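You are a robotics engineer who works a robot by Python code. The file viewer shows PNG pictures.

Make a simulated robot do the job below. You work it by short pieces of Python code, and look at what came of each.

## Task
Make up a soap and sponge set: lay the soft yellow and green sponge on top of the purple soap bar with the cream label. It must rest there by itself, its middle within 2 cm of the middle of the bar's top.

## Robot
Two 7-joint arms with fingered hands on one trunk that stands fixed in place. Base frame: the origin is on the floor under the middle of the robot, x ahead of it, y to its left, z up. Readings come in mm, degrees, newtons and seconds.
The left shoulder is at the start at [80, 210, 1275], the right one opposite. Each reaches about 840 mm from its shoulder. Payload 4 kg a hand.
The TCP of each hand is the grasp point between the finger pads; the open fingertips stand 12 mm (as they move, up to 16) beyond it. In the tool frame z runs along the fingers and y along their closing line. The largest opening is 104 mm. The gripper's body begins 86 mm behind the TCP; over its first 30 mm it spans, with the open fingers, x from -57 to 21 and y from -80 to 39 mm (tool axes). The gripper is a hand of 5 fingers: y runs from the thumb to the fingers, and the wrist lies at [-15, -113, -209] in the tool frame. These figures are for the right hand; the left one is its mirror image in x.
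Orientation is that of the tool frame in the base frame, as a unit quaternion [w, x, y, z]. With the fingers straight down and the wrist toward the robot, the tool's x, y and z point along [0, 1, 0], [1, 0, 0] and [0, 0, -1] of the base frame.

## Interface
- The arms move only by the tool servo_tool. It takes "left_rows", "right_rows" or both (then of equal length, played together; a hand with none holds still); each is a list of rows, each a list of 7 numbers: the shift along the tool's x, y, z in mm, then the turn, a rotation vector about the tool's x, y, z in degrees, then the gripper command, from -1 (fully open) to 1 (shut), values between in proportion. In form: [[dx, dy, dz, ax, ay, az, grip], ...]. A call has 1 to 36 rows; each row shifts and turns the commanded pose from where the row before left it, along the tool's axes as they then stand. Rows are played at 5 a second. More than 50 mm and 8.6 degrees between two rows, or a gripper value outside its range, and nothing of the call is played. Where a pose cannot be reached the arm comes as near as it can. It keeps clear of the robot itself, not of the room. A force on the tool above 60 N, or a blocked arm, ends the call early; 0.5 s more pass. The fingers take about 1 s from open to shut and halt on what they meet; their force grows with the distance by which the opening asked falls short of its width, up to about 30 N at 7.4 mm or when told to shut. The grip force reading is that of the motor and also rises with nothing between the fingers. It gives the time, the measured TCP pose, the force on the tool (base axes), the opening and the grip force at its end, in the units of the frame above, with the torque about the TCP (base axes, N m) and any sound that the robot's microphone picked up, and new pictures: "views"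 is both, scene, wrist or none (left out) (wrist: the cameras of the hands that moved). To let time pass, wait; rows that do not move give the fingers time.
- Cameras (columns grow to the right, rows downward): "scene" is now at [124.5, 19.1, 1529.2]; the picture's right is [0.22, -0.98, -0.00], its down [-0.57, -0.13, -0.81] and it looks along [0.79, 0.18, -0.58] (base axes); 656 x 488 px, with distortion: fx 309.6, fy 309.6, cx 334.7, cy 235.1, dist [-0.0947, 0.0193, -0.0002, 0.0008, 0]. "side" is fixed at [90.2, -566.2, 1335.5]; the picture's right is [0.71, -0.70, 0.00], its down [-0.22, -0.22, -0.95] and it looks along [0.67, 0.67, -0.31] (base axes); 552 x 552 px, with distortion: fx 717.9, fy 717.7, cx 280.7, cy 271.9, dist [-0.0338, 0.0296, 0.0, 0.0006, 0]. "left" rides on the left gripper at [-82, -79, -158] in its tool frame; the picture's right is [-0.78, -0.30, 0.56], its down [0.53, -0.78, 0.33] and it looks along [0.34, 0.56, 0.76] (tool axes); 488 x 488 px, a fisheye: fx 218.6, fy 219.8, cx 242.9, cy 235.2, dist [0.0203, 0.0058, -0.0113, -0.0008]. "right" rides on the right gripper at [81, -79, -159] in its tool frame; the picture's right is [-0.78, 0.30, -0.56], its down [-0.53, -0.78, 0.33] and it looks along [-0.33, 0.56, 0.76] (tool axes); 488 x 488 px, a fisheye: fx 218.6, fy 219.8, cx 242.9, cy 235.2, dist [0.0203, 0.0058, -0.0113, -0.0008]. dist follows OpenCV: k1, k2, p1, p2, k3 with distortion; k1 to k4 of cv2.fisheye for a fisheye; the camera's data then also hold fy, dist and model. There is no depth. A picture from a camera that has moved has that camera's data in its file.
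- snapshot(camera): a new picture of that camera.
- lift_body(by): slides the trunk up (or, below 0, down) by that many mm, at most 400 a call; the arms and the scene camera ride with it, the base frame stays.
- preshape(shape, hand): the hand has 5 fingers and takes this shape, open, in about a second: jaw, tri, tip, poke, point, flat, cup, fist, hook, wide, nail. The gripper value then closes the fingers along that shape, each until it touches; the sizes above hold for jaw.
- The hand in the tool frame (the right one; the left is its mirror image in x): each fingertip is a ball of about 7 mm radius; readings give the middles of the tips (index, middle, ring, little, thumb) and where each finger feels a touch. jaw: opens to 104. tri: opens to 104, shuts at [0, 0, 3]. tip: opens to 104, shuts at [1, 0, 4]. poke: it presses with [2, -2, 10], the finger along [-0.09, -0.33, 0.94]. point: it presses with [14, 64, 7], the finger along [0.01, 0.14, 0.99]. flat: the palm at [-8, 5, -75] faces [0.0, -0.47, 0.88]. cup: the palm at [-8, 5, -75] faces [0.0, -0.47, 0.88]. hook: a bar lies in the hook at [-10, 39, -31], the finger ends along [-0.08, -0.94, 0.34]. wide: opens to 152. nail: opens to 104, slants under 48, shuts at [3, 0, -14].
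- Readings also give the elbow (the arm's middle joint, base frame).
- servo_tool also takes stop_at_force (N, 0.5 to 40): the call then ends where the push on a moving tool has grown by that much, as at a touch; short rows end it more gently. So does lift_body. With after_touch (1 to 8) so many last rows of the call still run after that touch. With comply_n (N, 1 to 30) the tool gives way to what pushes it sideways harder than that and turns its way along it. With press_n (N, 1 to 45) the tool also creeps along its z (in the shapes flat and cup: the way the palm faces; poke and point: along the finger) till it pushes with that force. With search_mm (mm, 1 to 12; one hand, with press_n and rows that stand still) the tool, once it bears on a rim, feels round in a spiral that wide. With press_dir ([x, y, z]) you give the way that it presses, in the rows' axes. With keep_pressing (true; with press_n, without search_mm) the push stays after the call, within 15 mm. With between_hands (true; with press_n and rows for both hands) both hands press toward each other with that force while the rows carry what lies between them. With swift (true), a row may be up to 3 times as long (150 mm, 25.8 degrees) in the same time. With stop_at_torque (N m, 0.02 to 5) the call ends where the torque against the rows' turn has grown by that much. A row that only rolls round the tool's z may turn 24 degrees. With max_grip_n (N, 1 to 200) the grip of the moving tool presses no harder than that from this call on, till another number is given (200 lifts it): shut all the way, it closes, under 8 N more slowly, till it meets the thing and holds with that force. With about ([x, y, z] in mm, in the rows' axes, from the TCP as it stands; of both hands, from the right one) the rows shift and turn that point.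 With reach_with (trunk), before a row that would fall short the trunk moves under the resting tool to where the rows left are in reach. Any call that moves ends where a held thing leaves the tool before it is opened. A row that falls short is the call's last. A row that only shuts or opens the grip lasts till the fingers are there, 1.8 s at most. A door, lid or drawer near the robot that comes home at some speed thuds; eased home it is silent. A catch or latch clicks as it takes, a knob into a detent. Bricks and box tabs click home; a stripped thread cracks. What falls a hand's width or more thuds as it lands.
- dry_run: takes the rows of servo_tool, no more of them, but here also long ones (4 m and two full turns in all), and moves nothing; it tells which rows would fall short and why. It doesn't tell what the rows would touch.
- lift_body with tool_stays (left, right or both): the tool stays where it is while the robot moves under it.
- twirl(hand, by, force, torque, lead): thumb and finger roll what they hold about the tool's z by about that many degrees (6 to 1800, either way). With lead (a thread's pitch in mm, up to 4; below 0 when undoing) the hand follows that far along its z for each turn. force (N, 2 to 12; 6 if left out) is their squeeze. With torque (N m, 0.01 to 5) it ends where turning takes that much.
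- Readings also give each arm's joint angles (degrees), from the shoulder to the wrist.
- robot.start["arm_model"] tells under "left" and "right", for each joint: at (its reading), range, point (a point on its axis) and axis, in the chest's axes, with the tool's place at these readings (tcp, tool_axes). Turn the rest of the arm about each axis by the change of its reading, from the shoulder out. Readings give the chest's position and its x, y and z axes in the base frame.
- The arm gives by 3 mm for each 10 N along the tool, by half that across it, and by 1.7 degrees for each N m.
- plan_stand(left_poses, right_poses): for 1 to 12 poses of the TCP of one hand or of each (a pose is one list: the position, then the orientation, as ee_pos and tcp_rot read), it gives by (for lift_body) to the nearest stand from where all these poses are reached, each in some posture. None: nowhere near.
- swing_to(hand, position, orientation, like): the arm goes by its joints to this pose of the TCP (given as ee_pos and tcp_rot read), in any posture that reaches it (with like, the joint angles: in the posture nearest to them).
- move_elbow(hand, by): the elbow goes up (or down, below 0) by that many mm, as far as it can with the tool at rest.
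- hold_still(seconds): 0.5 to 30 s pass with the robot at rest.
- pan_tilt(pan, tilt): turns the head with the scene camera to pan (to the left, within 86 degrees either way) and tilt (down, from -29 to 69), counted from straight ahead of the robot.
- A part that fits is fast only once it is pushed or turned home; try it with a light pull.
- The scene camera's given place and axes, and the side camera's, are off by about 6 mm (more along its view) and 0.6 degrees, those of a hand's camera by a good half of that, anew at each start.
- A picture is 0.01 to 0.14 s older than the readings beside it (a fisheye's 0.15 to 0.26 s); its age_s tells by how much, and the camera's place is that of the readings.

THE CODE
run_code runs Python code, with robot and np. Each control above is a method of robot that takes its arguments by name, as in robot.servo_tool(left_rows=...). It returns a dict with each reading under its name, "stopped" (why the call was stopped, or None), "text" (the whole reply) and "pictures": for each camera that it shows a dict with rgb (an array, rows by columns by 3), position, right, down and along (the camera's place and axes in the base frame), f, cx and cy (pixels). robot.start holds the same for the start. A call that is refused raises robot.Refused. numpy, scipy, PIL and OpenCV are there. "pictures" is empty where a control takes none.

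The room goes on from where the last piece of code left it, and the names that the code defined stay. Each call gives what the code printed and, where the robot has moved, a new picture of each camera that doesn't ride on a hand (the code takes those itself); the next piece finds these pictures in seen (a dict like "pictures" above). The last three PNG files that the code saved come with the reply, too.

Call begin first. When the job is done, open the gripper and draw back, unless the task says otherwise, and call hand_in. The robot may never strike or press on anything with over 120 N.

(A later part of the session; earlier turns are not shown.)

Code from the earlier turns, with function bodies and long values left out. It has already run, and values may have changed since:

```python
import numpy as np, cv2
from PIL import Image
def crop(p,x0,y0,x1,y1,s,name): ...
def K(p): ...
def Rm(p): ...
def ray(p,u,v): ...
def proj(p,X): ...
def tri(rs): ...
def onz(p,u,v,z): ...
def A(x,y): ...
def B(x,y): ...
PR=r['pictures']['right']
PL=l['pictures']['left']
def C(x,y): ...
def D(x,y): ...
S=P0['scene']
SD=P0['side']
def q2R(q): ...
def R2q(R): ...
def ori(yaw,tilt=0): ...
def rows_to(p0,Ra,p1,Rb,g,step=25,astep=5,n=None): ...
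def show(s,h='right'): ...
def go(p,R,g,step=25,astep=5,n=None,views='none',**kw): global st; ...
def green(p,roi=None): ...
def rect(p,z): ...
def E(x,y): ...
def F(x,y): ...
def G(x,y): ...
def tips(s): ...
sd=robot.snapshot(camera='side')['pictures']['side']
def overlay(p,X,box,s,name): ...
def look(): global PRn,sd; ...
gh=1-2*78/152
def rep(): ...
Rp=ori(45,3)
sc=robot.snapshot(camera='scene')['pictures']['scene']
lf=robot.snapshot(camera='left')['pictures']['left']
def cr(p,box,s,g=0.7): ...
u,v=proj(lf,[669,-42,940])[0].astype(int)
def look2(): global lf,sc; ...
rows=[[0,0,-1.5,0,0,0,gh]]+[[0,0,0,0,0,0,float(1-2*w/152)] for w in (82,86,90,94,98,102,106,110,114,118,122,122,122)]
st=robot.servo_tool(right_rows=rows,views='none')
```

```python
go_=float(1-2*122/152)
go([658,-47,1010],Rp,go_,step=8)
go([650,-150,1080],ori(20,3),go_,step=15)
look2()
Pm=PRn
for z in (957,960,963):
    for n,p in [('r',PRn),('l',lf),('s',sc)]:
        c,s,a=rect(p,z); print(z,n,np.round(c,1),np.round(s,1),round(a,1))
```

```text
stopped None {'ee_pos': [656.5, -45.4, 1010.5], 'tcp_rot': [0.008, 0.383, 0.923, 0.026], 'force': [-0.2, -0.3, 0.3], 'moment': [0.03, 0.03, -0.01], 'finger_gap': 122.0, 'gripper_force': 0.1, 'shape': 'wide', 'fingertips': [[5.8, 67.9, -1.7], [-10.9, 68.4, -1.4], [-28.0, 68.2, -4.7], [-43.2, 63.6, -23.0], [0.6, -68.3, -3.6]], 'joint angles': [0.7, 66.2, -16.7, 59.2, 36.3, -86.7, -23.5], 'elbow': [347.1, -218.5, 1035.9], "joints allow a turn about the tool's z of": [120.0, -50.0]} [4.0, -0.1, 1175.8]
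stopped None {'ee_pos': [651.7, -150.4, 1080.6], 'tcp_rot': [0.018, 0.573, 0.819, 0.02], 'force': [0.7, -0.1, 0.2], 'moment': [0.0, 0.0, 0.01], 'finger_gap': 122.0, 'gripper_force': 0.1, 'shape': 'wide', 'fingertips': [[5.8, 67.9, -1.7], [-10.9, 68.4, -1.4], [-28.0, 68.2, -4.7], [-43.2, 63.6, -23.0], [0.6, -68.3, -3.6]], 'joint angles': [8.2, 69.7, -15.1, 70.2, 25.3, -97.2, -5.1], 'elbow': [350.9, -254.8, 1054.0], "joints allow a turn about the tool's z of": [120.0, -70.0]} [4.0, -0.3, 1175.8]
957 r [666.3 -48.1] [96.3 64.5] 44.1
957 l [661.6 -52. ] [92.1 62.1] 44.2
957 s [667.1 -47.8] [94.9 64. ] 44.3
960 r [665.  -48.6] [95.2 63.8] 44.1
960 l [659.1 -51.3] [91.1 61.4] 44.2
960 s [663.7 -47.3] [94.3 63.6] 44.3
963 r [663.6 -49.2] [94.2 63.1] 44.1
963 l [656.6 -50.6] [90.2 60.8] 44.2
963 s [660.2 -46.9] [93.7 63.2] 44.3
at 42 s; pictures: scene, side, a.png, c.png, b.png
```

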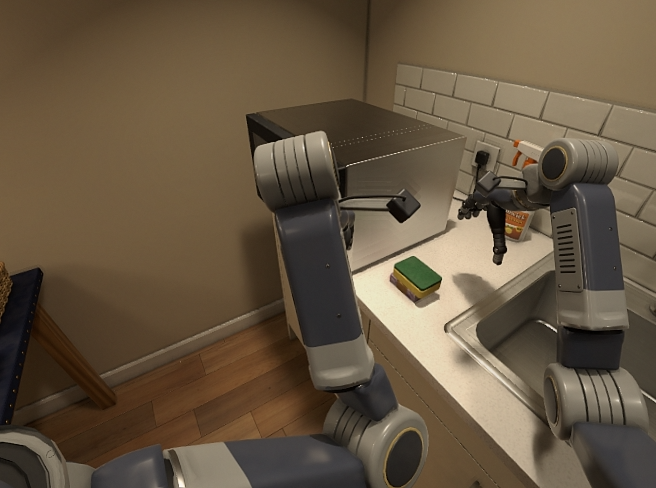

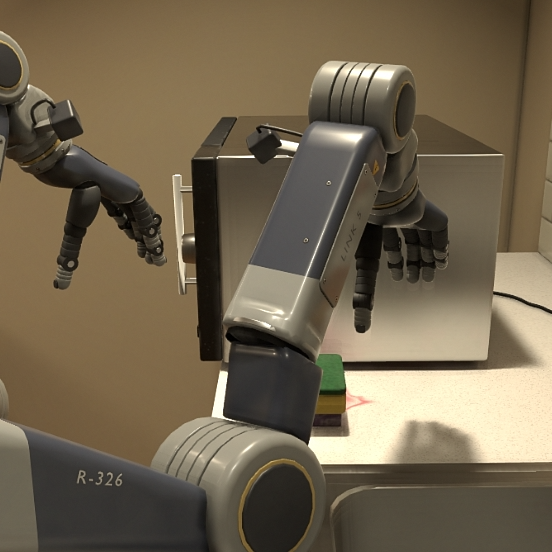

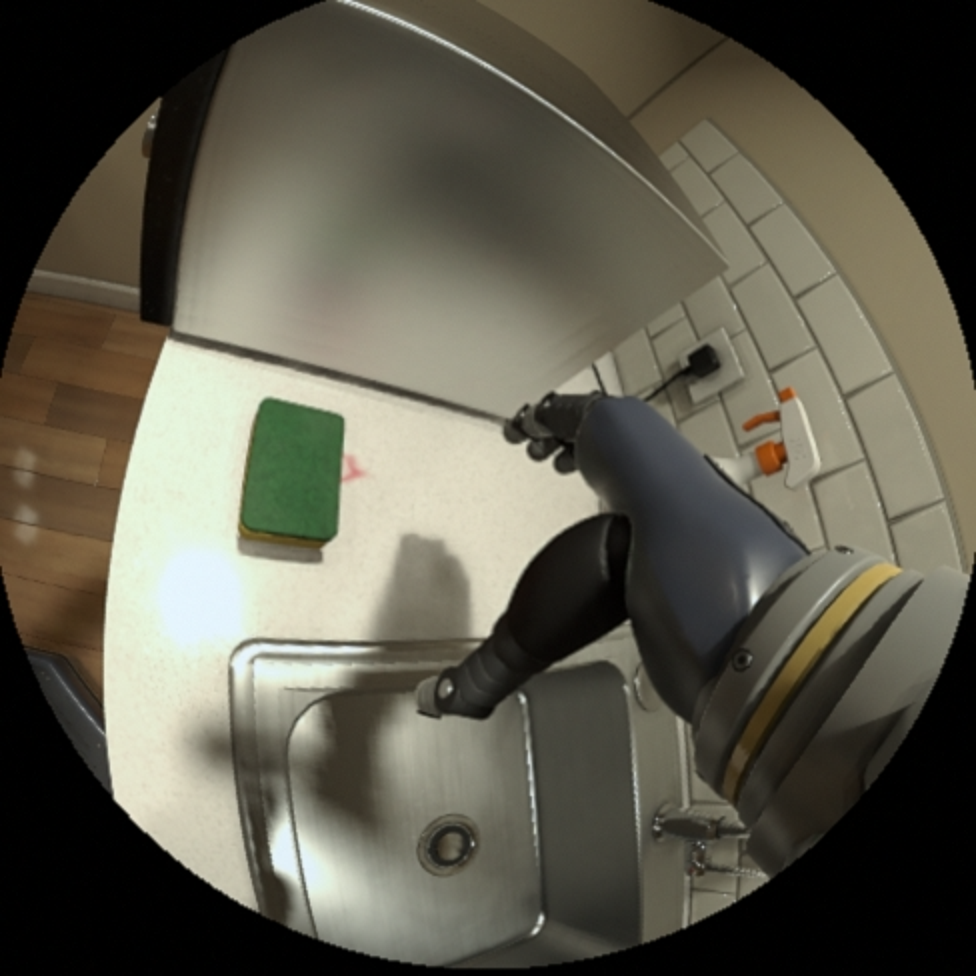

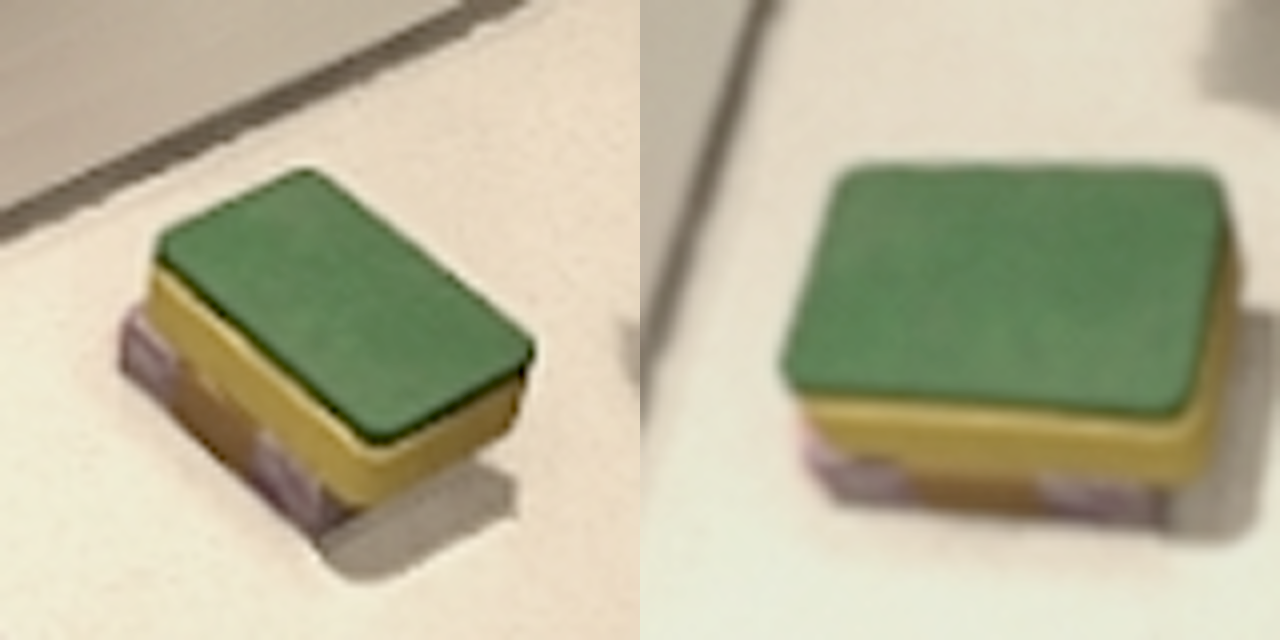

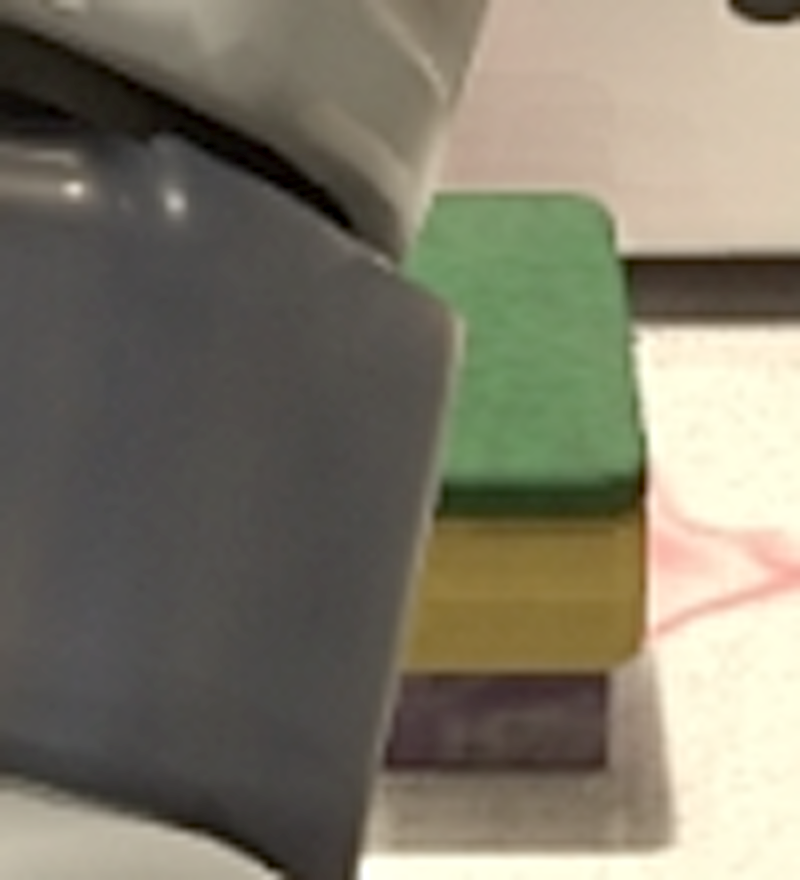

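```python
st=robot.lift_body(by=100); show(st)
go([560,-250,1150],ori(5,0),go_,step=15)
st=robot.preshape(shape='jaw',hand='right')
st=robot.hold_still(seconds=3); rep()
sc=robot.snapshot(camera='scene')['pictures']['scene']; sd=robot.snapshot(camera='side')['pictures']['side']
lf=robot.snapshot(camera='left')['pictures']['left']; rr=robot.snapshot(camera='right')['pictures']['right']
for z in (957,960):
    for n,p in [('r',rr),('l',lf),('s',sc)]:
        c,s,a=rect(p,z); print(z,n,np.round(c,1),np.round(s,1),round(a,1))
print('soap by left', np.mean([onz(PL,300+(x+.5)/8-.5,120+(y+.5)/8-.5,927) for x,y in [(425,722),(455,522),(145,685),(185,497)]],0))
print('soap by scene', np.mean([onz(S,360+(x+.5)/8-.5,250+(y+.5)/8-.5,927) for x,y in [(383,600),(527,515),(207,425),(343,352)]],0))
print('soap by right', np.mean([onz(PR,80+(x+.5)/7-.5,120+(y+.5)/7-.5,927) for x,y in [(155,500),(380,472),(135,224),(345,213)]],0))
Image.fromarray(np.hstack([cr(S,(365,260,465,340),6,1),cr(sc,(365,260,465,340),6,1)])).save('a.png')
Image.fromarray(np.hstack([cr(SD,(265,330,385,440),5,1),cr(sd,(265,330,385,440),5,1)])).save('b.png')
```

```text
stopped None {'ee_pos': [650.8, -150.1, 1178.1], 'tcp_rot': [0.018, 0.573, 0.819, 0.02], 'force': [-0.8, 0.6, -0.2], 'moment': [0.01, 0.03, 0.02], 'finger_gap': 122.0, 'gripper_force': 0.0, 'shape': 'wide', 'fingertips': [[5.8, 67.9, -1.7], [-10.9, 68.4, -1.4], [-28.0, 68.2, -4.7], [-43.2, 63.6, -23.0], [0.6, -68.3, -3.6]], 'joint angles': [8.6, 69.7, -15.8, 70.3, 25.9, -97.0, -4.9], 'elbow': [353.1, -257.5, 1153.8]} [4.4, -1.1, 1273.6]
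stopped None {'ee_pos': [561.2, -250.0, 1152.0], 'tcp_rot': [-0.002, 0.675, 0.738, 0.001], 'force': [-0.4, 0.1, -0.2], 'moment': [0.03, 0.02, 0.0], 'finger_gap': 122.0, 'gripper_force': 0.1, 'shape': 'wide', 'fingertips': [[5.8, 67.9, -1.7], [-10.9, 68.4, -1.4], [-28.0, 68.2, -4.7], [-43.2, 63.6, -23.0], [0.6, -68.3, -3.6]], 'joint angles': [20.1, 57.7, -13.3, 93.5, 21.5, -111.6, 0.6], 'elbow': [307.6, -300.0, 1100.2], "joints allow a turn about the tool's z of": [140.0, -110.0]} [3.9, -1.4, 1273.6]
['t: 49.9', 'right_ee_pos: [561.1, -250.0, 1152.2]', 'right_tcp_rot: [-0.002, 0.674, 0.739, 0.001]', 'right_force: [0.1, 0.3, 0.3]', 'right_mean force: [0.08, -0.05, -0.06]', 'right_moment: [-0.01, -0.01, -0.01]', 'right_finger_gap: 103.7', 'right_gripper_force: 0.0', 'right_shape: jaw', 'right_fingertips: [[6.1, 58.5, 2.8], [-10.6, 58.4, 3.7], [-27.9, 60.1, -0.5], [-43.4, 56.8, -19.6], [0.0, -59.7, 2.3]]', 'right_joint angles: [20.1, 57.7, -13.3, 93.5, 21.5, -111.6, 0.5]', 'right_elbow: [307.6, -300.0, 1100.2]']
[[ 618.8 -238.5 1149.4]
 [ 620.2 -255.2 1148.4]
 [ 623.5 -272.3 1152.5]
 [ 621.7 -288.1 1171.5]
 [ 501.6 -255.5 1150. ]]
957 r [665.7 -49.5] [94.9 62.6] 44.2
957 l [661.  -51.8] [91.4 61.6] 43.8
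957 s [665.9 -48.1] [93.3 61.3] 43.6
960 r [664.1 -50.5] [94.1 62.1] 44.2
960 l [659.1 -51.3] [90.7 61.1] 43.8
960 s [663.1 -47.8] [92.9 61. ] 43.6
soap by left [665.9 -42.4 927. ]
soap by scene [670.8 -38.  927. ]
soap by right [671.5 -43.1 927. ]
at 50 s; pictures: scene, side, a.png, b.png
```

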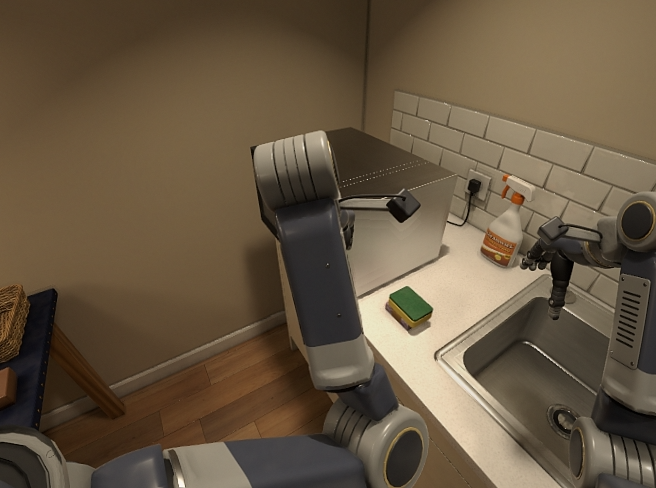

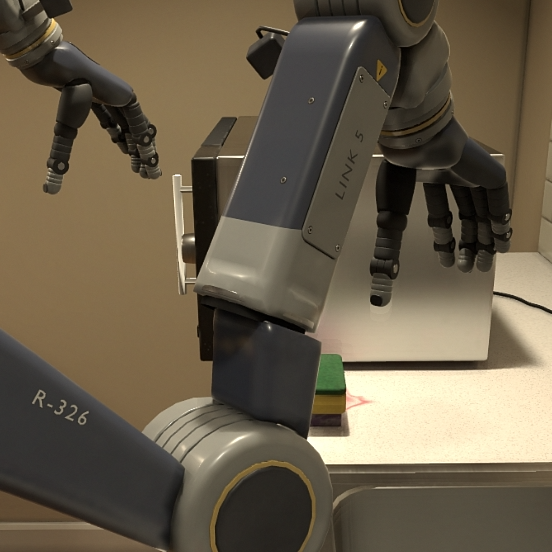

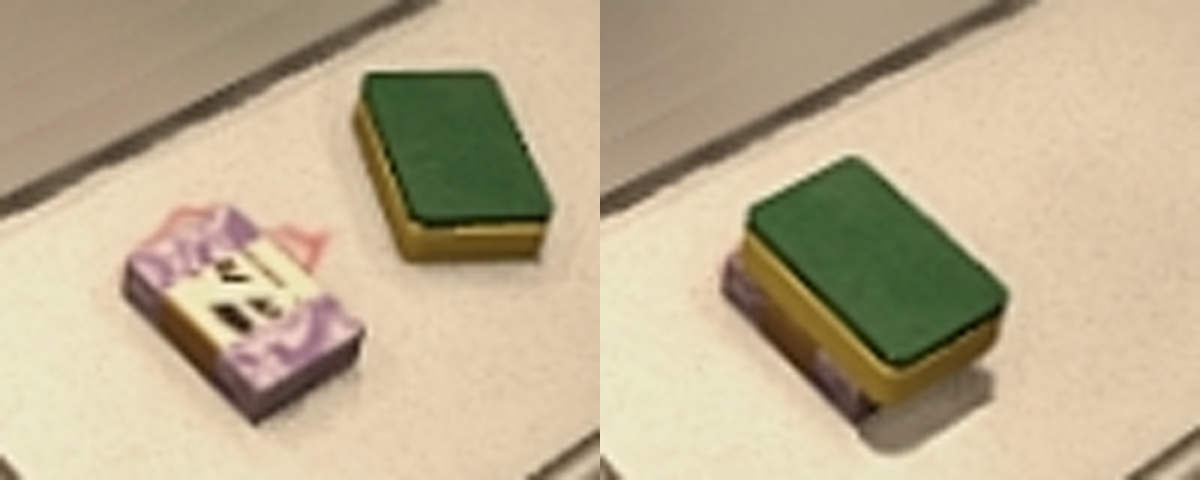

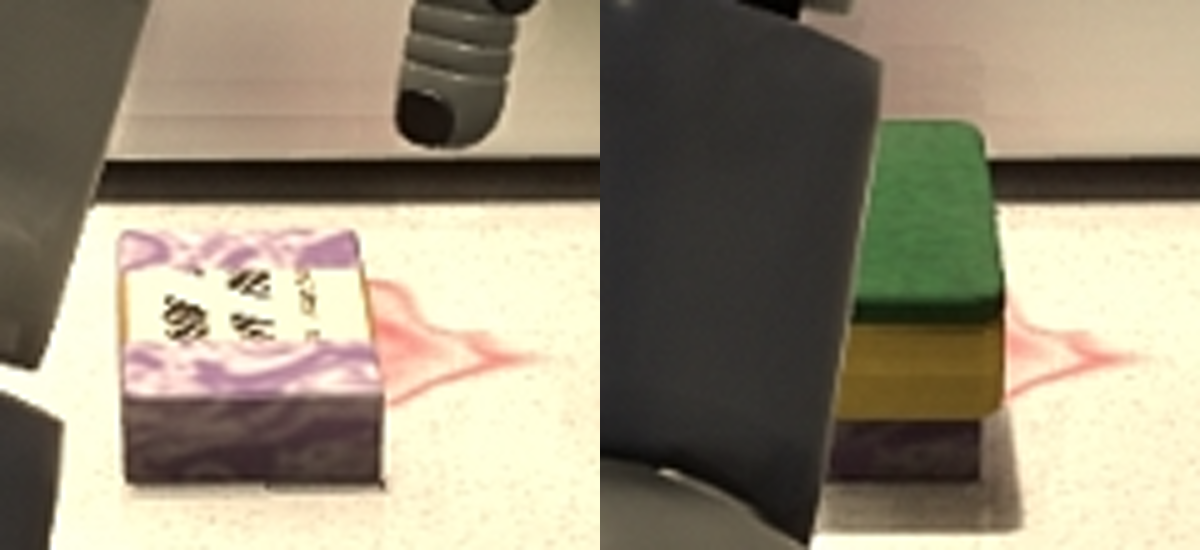

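```python
Rn=ori(45,20); d=np.array([1,1,0])/np.sqrt(2); c0=np.array([664.,-49,0])
th=np.array(st['right_fingertips'][4])
def tcp_for(s,z): return c0+s*d+np.array([0,0,z])-Rn@th
print(tcp_for(-65,945),tcp_for(-46,945))
p0=np.array(st['right_ee_pos']);Ra=q2R(st['right_tcp_rot'])
rows=rows_to(p0,Ra,tcp_for(-65,1020),Rn,-1,15,3)+rows_to(tcp_for(-65,1020),Rn,tcp_for(-65,945),Rn,-1,15)+rows_to(tcp_for(-65,945),Rn,tcp_for(-46,945),Rn,-1,15)
t=robot.dry_run(right_rows=rows)['text'];print(t)
if t.startswith('every'):
    go(tcp_for(-65,1020),Rn,-1,step=15,astep=3)
    go(tcp_for(-65,946),Rn,-1,step=6,stop_at_force=3); rep()
def look3():
    global sc,lf,sd,rr
    sc=robot.snapshot(camera='scene')['pictures']['scene']; sd=robot.snapshot(camera='side')['pictures']['side']
    lf=robot.snapshot(camera='left')['pictures']['left']; rr=robot.snapshot(camera='right')['pictures']['right']
    u,v=proj(lf,[669,-42,940])[0].astype(int);u2,v2=proj(sc,[669,-42,940])[0].astype(int)
    Image.fromarray(np.hstack([cr(sc,(u2-40,v2-40,u2+40,v2+40),8),cr(lf,(u-40,v-40,u+40,v+40),8)])).save('c.png')
    Image.fromarray(rr['rgb']).resize((976,976),Image.BICUBIC).save('a.png')
look3()
```

```text
[657.2 -55.8 967.6] [670.6 -42.4 967.6]
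every row is in reach
right fingertips at the last pose, as now bent (base frame): [[706.0, 0.0, 985.0], [719.0, -12.0, 984.0], [730.0, -24.0, 988.0], [734.0, -41.0, 1005.0], [631.0, -83.0, 945.0]]
stopped None {'ee_pos': [656.7, -57.3, 1043.3], 'tcp_rot': [0.069, 0.378, 0.909, 0.159], 'force': [0.3, -0.3, 0.4], 'moment': [-0.01, 0.02, 0.01], 'finger_gap': 103.7, 'gripper_force': 0.0, 'shape': 'jaw', 'fingertips': [[6.1, 58.5, 2.8], [-10.6, 58.4, 3.7], [-27.9, 60.1, -0.5], [-43.4, 56.8, -19.6], [0.0, -59.7, 2.3]], 'joint angles': [6.6, 46.1, -15.1, 71.7, 43.4, -68.0, -34.3], 'elbow': [278.6, -236.9, 1056.2], "joints allow a turn about the tool's z of": [160.0, -70.0]} [3.5, -1.0, 1273.7]
stopped None {'ee_pos': [654.4, -55.9, 968.2], 'tcp_rot': [0.064, 0.376, 0.91, 0.161], 'force': [-0.2, -0.2, -0.6], 'moment': [-0.01, -0.01, 0.02], 'finger_gap': 103.7, 'gripper_force': 0.0, 'shape': 'jaw', 'fingertips': [[6.1, 58.5, 2.8], [-10.6, 58.4, 3.7], [-27.9, 60.1, -0.5], [-43.4, 56.8, -19.6], [0.0, -59.7, 2.3]], 'joint angles': [6.2, 39.9, -14.8, 66.1, 46.0, -59.7, -42.7], 'elbow': [252.3, -233.6, 1034.4], "joints allow a turn about the tool's z of": [160.0, -70.0]} [3.4, -1.0, 1273.7]
['t: 57.1', 'right_ee_pos: [654.4, -55.9, 968.2]', 'right_tcp_rot: [0.064, 0.376, 0.91, 0.161]', 'right_force: [-0.2, -0.2, -0.6]', 'right_moment: [-0.01, -0.01, 0.02]', 'right_finger_gap: 103.7', 'right_gripper_force: 0.0', 'right_shape: jaw', 'right_fingertips: [[6.1, 58.5, 2.8], [-10.6, 58.4, 3.7], [-27.9, 60.1, -0.5], [-43.4, 56.8, -19.6], [0.0, -59.7, 2.3]]', 'right_joint angles: [6.2, 39.9, -14.8, 66.1, 46.0, -59.7, -42.7]', 'right_elbow: [252.3, -233.6, 1034.4]', "right joints allow a turn about the tool's z of: [160.0, -70.0]"]
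[[ 689.6  -12.   985.6]
 [ 701.6  -23.6  984.6]
 [ 714.   -35.7  989.1]
 [ 718.2  -53.5 1005.8]
 [ 615.3  -95.1  945.7]]
at 57 s; pictures: scene, side, c.png, a.png
```

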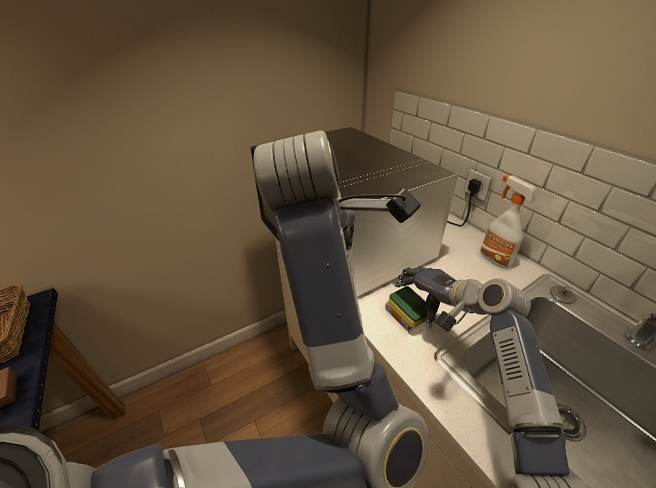

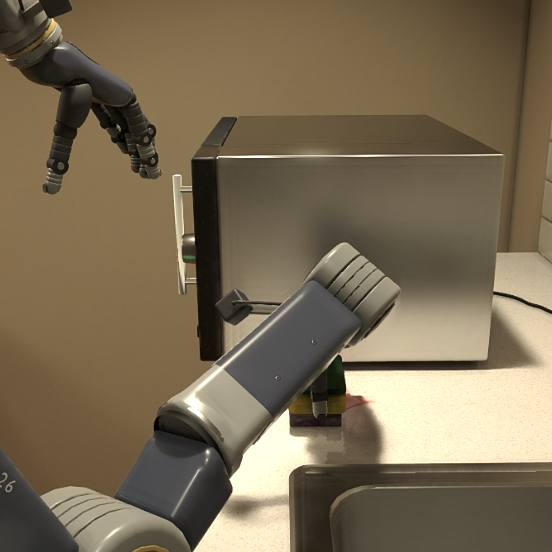

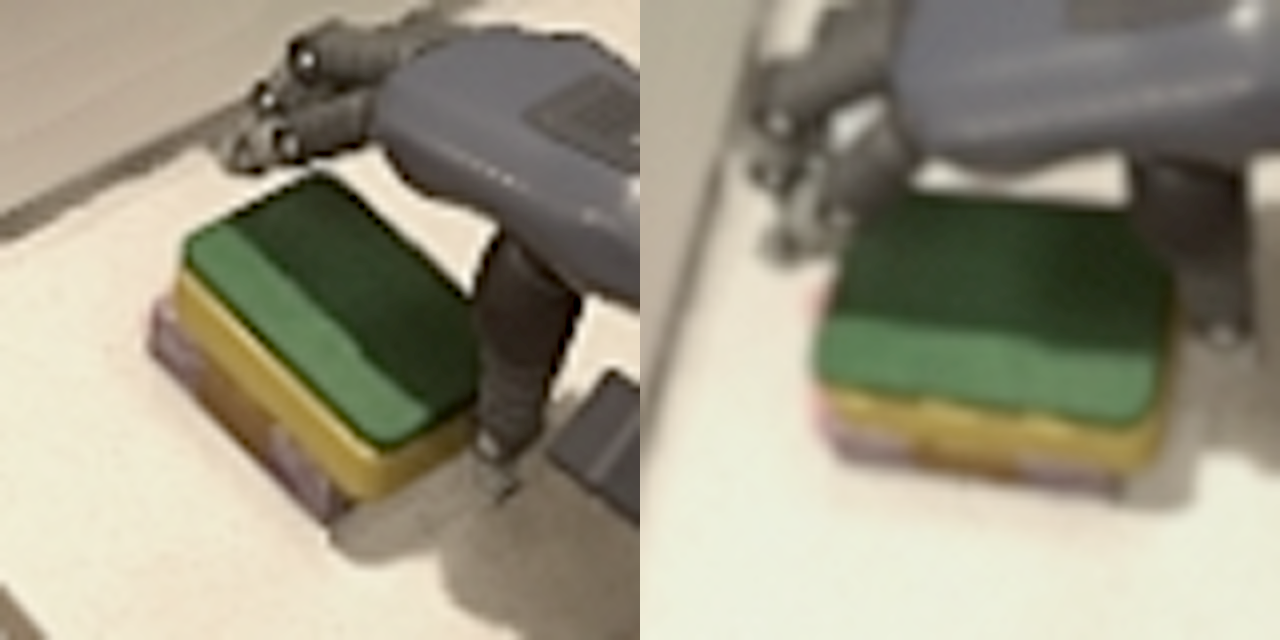

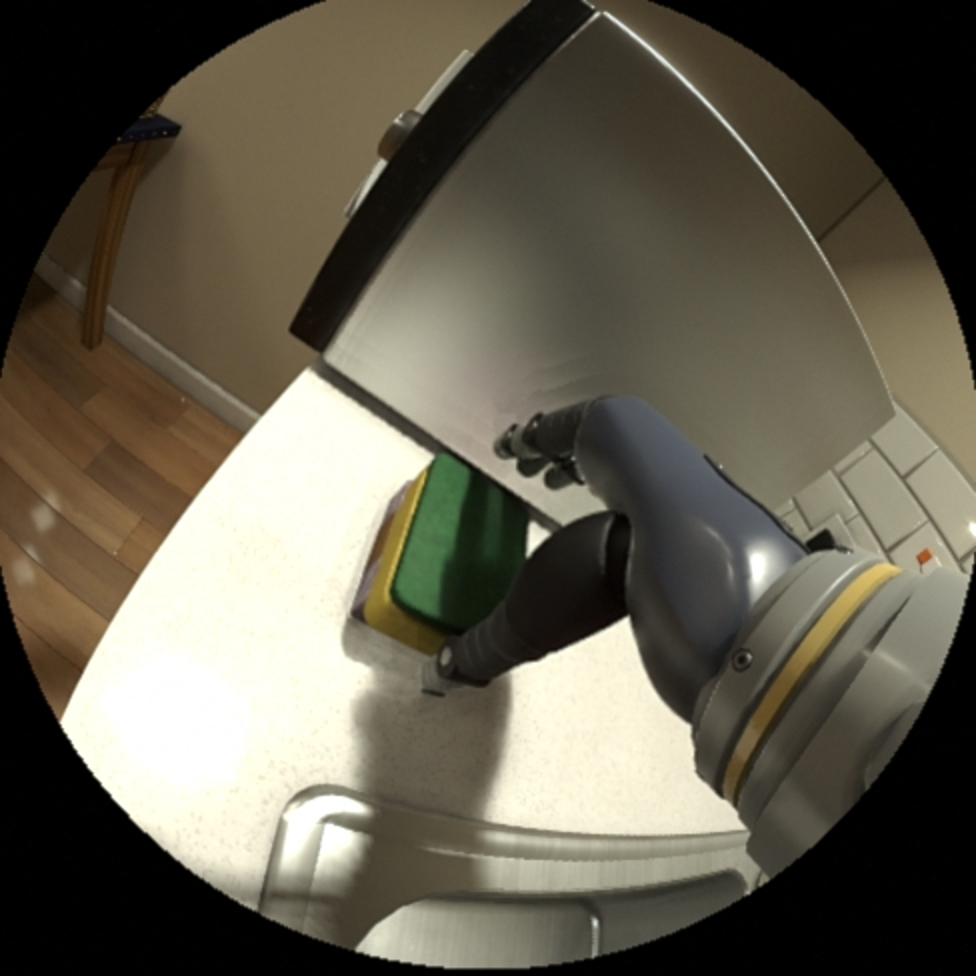

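```python
go(tcp_for(-46,946),Rn,-1,step=2,stop_at_force=3); rep()
go(tcp_for(-62,947),Rn,-1,step=4)
look3()
for z in (957,960):
    for n,p in [('r',rr),('l',lf),('s',sc)]:
        c,s,a=rect(p,z); print(z,n,np.round(c,1),np.round(s,1),round(a,1))
```

```text
stopped None {'ee_pos': [672.9, -41.5, 969.4], 'tcp_rot': [0.064, 0.376, 0.91, 0.161], 'force': [-1.1, 0.0, -0.1], 'moment': [-0.02, 0.03, -0.02], 'finger_gap': 103.7, 'gripper_force': 0.1, 'shape': 'jaw', 'fingertips': [[6.1, 58.5, 2.8], [-10.6, 58.4, 3.7], [-27.9, 60.1, -0.5], [-43.4, 56.8, -19.6], [0.0, -59.7, 2.3]], 'joint angles': [4.0, 43.3, -14.9, 60.7, 46.2, -57.2, -42.7], 'elbow': [270.1, -227.3, 1041.2], "joints allow a turn about the tool's z of": [140.0, -60.0]} [3.5, -1.0, 1273.7]
['t: 59.7', 'right_ee_pos: [672.9, -41.5, 969.4]', 'right_tcp_rot: [0.064, 0.376, 0.91, 0.161]', 'right_force: [-1.1, 0.0, -0.1]', 'right_moment: [-0.02, 0.03, -0.02]', 'right_finger_gap: 103.7', 'right_gripper_force: 0.1', 'right_shape: jaw', 'right_fingertips: [[6.1, 58.5, 2.8], [-10.6, 58.4, 3.7], [-27.9, 60.1, -0.5], [-43.4, 56.8, -19.6], [0.0, -59.7, 2.3]]', 'right_joint angles: [4.0, 43.3, -14.9, 60.7, 46.2, -57.2, -42.7]', 'right_elbow: [270.1, -227.3, 1041.2]', "right joints allow a turn about the tool's z of: [140.0, -60.0]"]
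[[ 708.1    2.4  986.8]
 [ 720.1   -9.2  985.8]
 [ 732.5  -21.3  990.3]
 [ 736.7  -39.1 1007. ]
 [ 633.8  -80.7  946.9]]
stopped None {'ee_pos': [659.1, -53.5, 968.7], 'tcp_rot': [0.071, 0.376, 0.91, 0.161], 'force': [0.5, 0.5, 0.3], 'moment': [0.04, -0.03, 0.02], 'finger_gap': 103.7, 'gripper_force': 0.0, 'shape': 'jaw', 'fingertips': [[6.1, 58.5, 2.8], [-10.6, 58.4, 3.7], [-27.9, 60.1, -0.5], [-43.4, 56.8, -19.6], [0.0, -59.7, 2.3]], 'joint angles': [5.9, 40.2, -14.8, 65.6, 45.7, -58.9, -43.1], 'elbow': [257.0, -231.9, 1033.8], "joints allow a turn about the tool's z of": [160.0, -70.0]} [3.4, -1.0, 1273.7]
957 r [670.6 -24. ] [102.5  33.2] 46.5
957 l [672.1 -40.6] [91.4 61.1] 45.8
957 s [675.1 -34. ] [92.6 57.4] 47.0
960 r [667.  -25.4] [100.2  32.4] 46.5
960 l [670.2 -40.2] [90.8 60.7] 45.8
960 s [672.2 -33.7] [92.1 57.1] 47.0
at 61 s; pictures: scene, side, c.png, a.png
```

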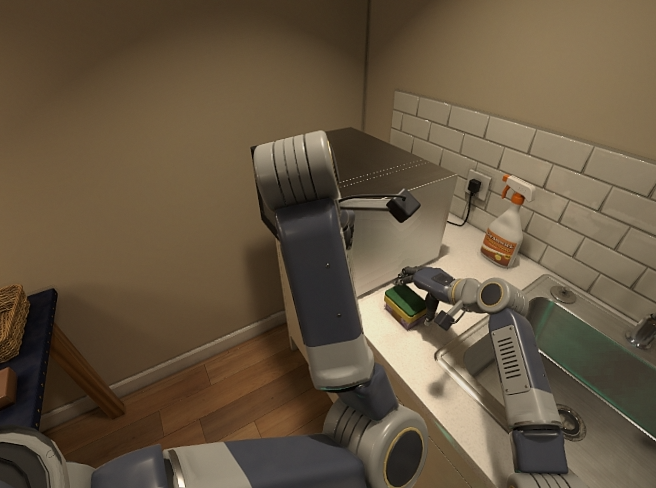

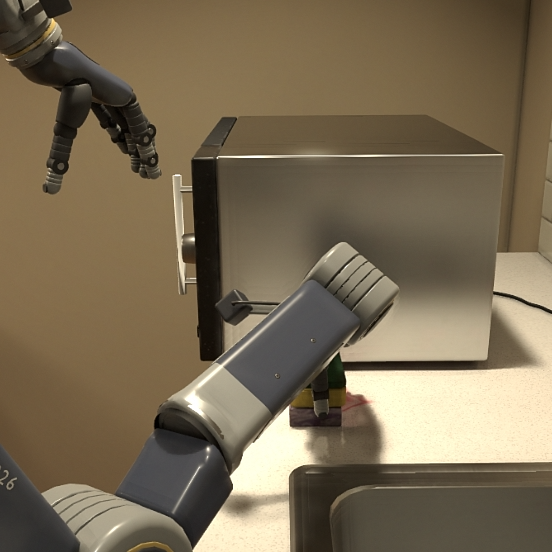

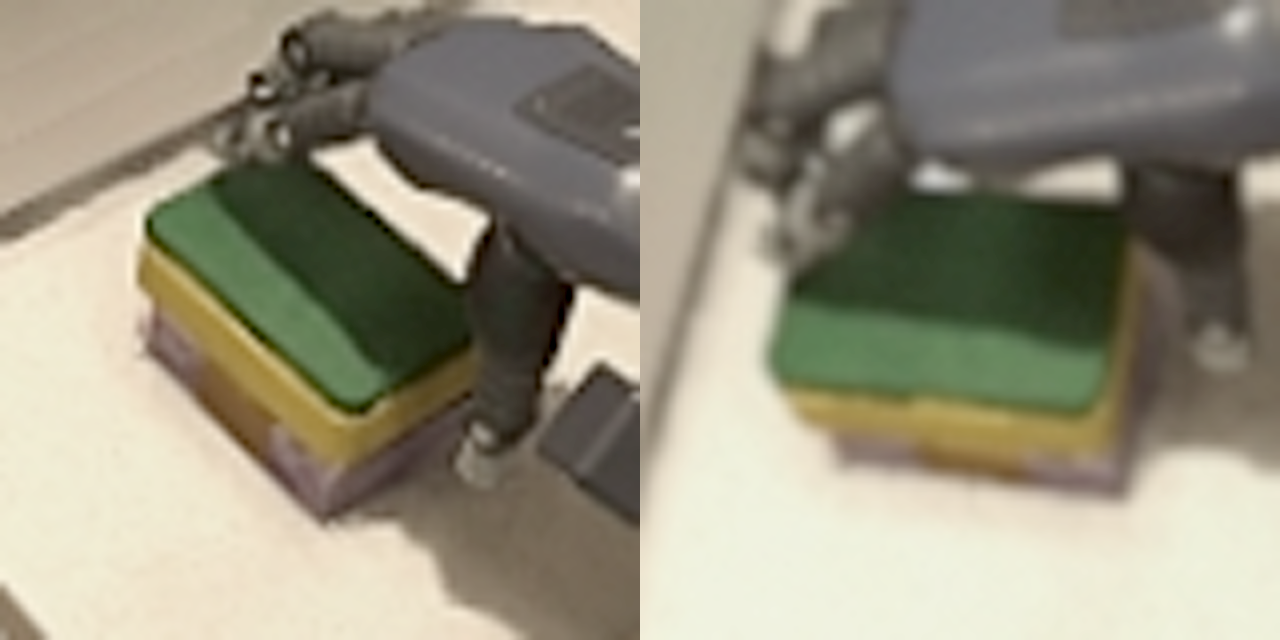

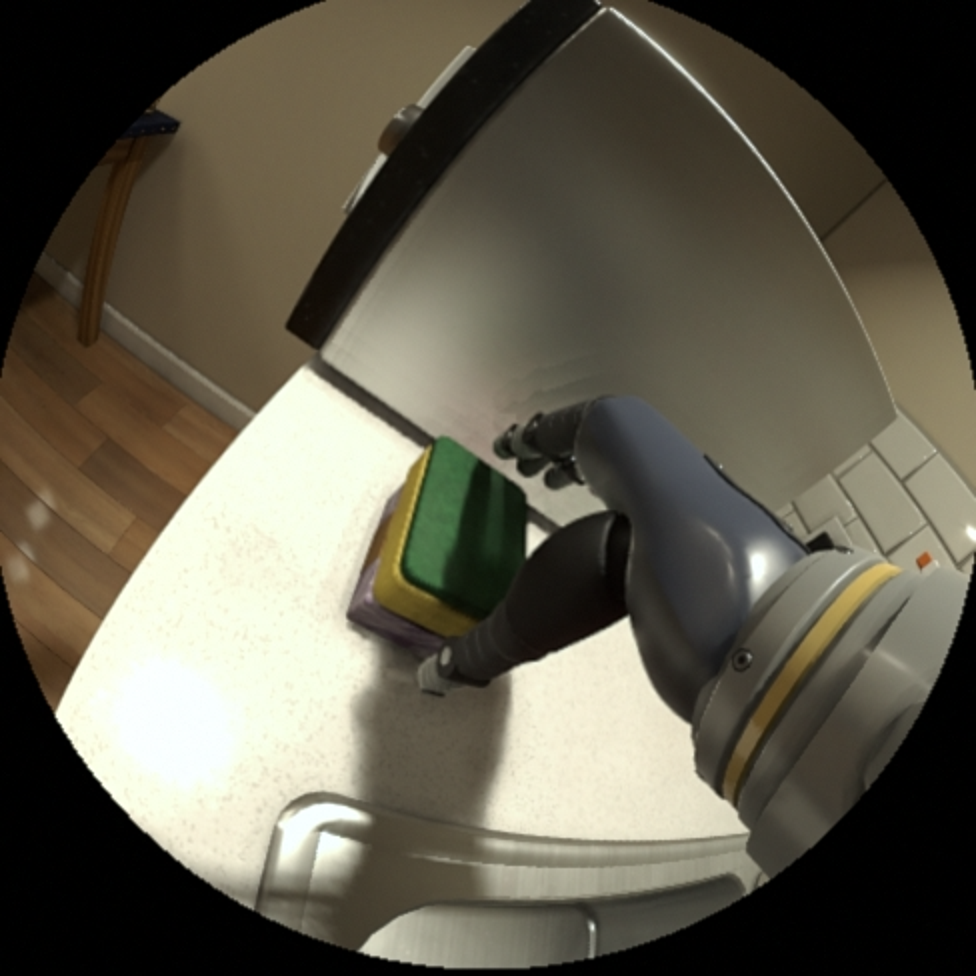

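```python
go(tcp_for(-66,1030),Rn,-1,step=10)
go([545,-250,1130],ori(0,0),-1,step=15,astep=3)
st=robot.hold_still(seconds=3); rep()
look3()
for z in (957,960):
    for n,p in [('r',rr),('l',lf),('s',sc)]:
        c,s,a=rect(p,z); print(z,n,np.round(c,1),np.round(s,1),round(a,1))
Image.fromarray(np.hstack([cr(SD,(265,330,385,440),5,1),cr(sd,(265,330,385,440),5,1)])).save('b.png')
```

```text
stopped None {'ee_pos': [658.8, -57.5, 1054.3], 'tcp_rot': [0.067, 0.38, 0.909, 0.158], 'force': [-0.1, 0.5, 0.4], 'moment': [0.03, -0.01, 0.02], 'finger_gap': 103.7, 'gripper_force': 0.0, 'shape': 'jaw', 'fingertips': [[6.1, 58.5, 2.8], [-10.6, 58.4, 3.7], [-27.9, 60.1, -0.5], [-43.4, 56.8, -19.6], [0.0, -59.7, 2.3]], 'joint angles': [6.2, 47.3, -14.5, 71.9, 43.0, -69.4, -33.4], 'elbow': [285.1, -239.0, 1054.8], "joints allow a turn about the tool's z of": [160.0, -70.0]} [3.5, -1.0, 1273.7]
stopped None {'ee_pos': [543.8, -250.9, 1129.3], 'tcp_rot': [-0.001, 0.708, 0.707, 0.001], 'force': [0.7, -0.6, 0.1], 'moment': [-0.02, 0.0, 0.05], 'finger_gap': 103.7, 'gripper_force': 0.1, 'shape': 'jaw', 'fingertips': [[6.1, 58.5, 2.8], [-10.6, 58.4, 3.7], [-27.9, 60.1, -0.5], [-43.4, 56.8, -19.6], [0.0, -59.7, 2.3]], 'joint angles': [19.6, 51.5, -13.7, 99.5, 16.4, -111.5, 4.1], 'elbow': [290.1, -290.0, 1072.3], "joints allow a turn about the tool's z of": [20.0, -130.0]} [3.2, -1.6, 1274.2]
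['t: 70.2', 'right_ee_pos: [544.0, -250.5, 1129.1]', 'right_tcp_rot: [-0.001, 0.706, 0.708, 0.002]', 'right_force: [0.5, -1.2, 0.0]', 'right_mean force: [0.16, -0.05, 0.07]', 'right_moment: [-0.02, -0.01, 0.01]', 'right_finger_gap: 103.7', 'right_gripper_force: 0.0', 'right_shape: jaw', 'right_fingertips: [[6.1, 58.5, 2.8], [-10.6, 58.4, 3.7], [-27.9, 60.1, -0.5], [-43.4, 56.8, -19.6], [0.0, -59.7, 2.3]]', 'right_joint angles: [19.6, 51.5, -13.8, 99.5, 16.5, -111.5, 4.0]', 'right_elbow: [290.1, -290.0, 1072.3]']
[[ 602.5 -244.2 1126.4]
 [ 602.4 -260.9 1125.4]
 [ 604.2 -278.2 1129.6]
 [ 600.9 -293.8 1148.6]
 [ 484.3 -250.7 1126.7]]
957 r [678.  -39.8] [96.4 63. ] 46.4
957 l [672.2 -40.6] [91.5 61.1] 46.0
957 s [677.3 -35.9] [93.9 63.2] 47.0
960 r [676.1 -41. ] [95.5 62.5] 46.4
960 l [670.3 -40.2] [90.9 60.7] 46.0
960 s [674.4 -35.6] [93.4 62.9] 47.0
at 70 s; pictures: scene, side, c.png, a.png, b.png
```

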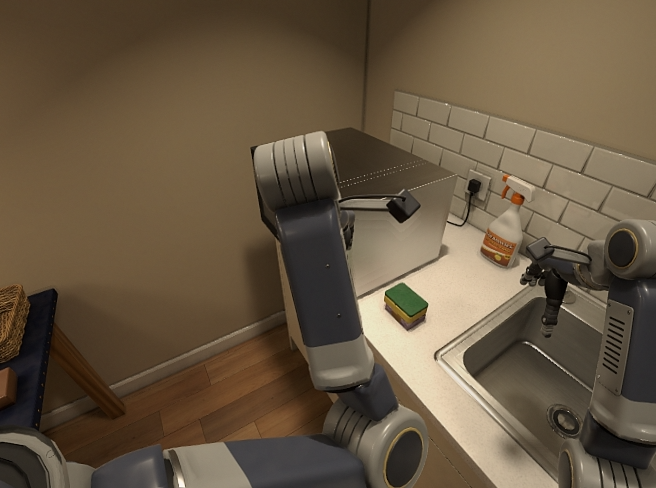

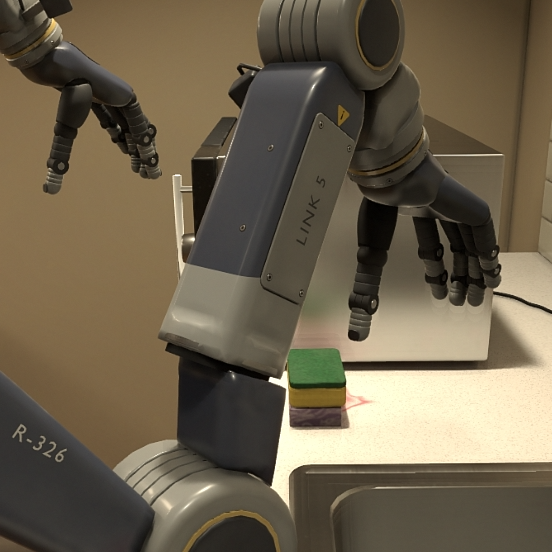

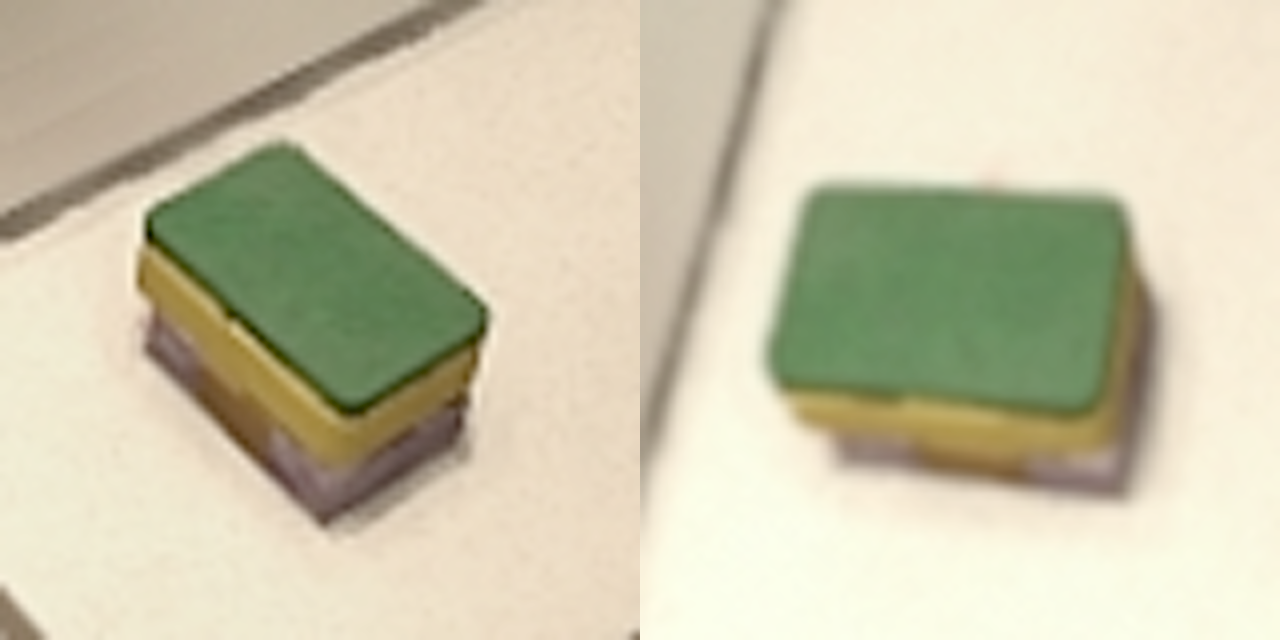

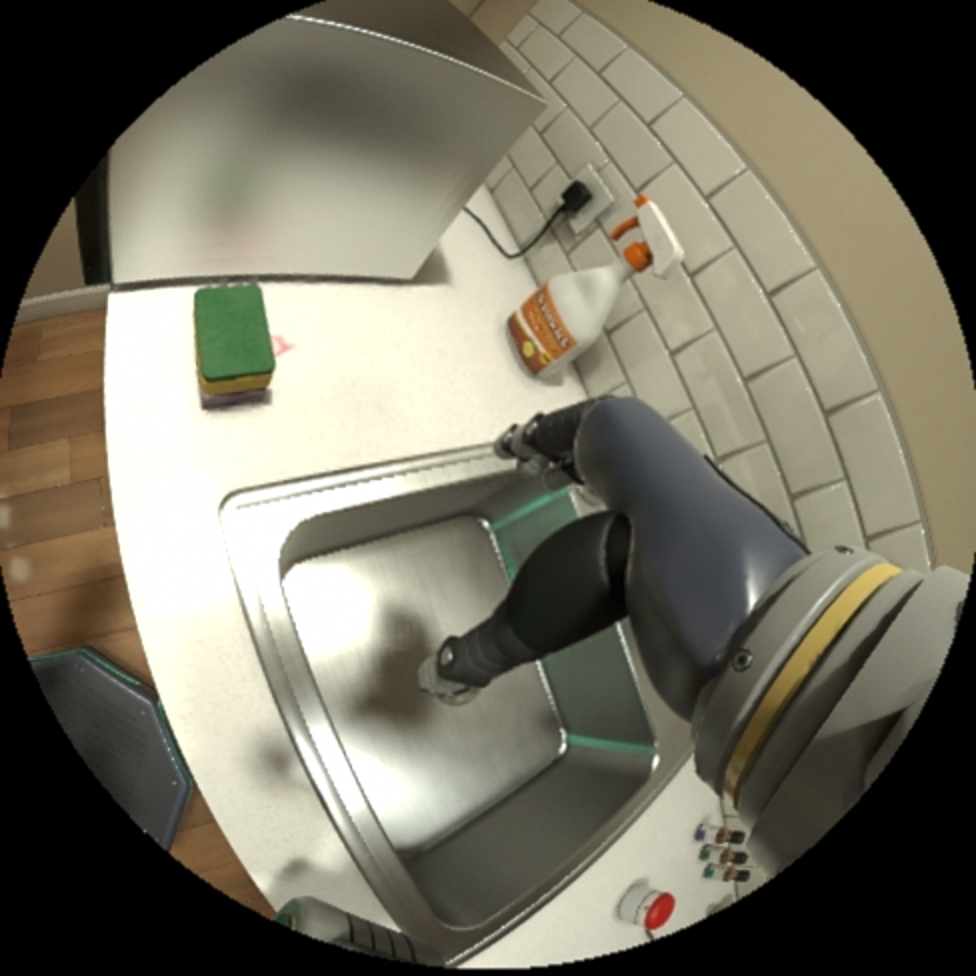

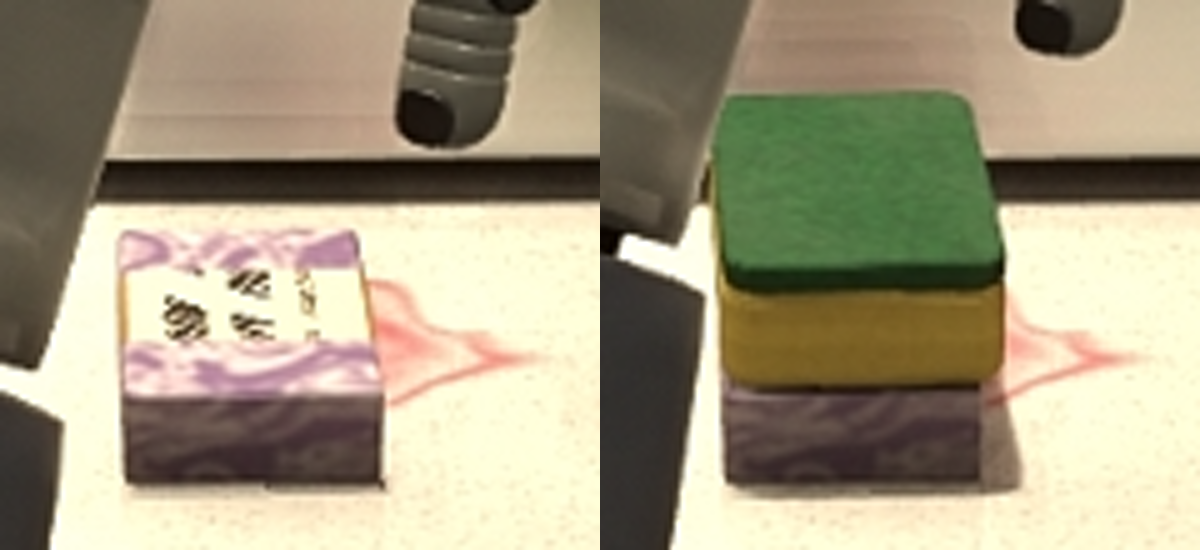

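```python
ims=[]
for pan,tilt in [(-45,55),(-80,40),(0,69),(70,45)]:
    q=robot.pan_tilt(pan=pan,tilt=tilt); ims.append(q['pictures']['scene']['rgb'])
Image.fromarray(np.vstack([np.hstack(ims[:2]),np.hstack(ims[2:])])).save('a.png')
st=robot.pan_tilt(pan=12.7,tilt=35.6)
lf=robot.snapshot(camera='left')['pictures']['left']
Image.fromarray(np.hstack([PL['rgb'],lf['rgb']])).save('b.png')
print(rect(lf,957))
```

```text
((672.226318359375, -40.50051498413086), (91.67599487304688, 61.33097457885742), 45.43038558959961)
at 79 s; pictures: scene, side, a.png, b.png
```

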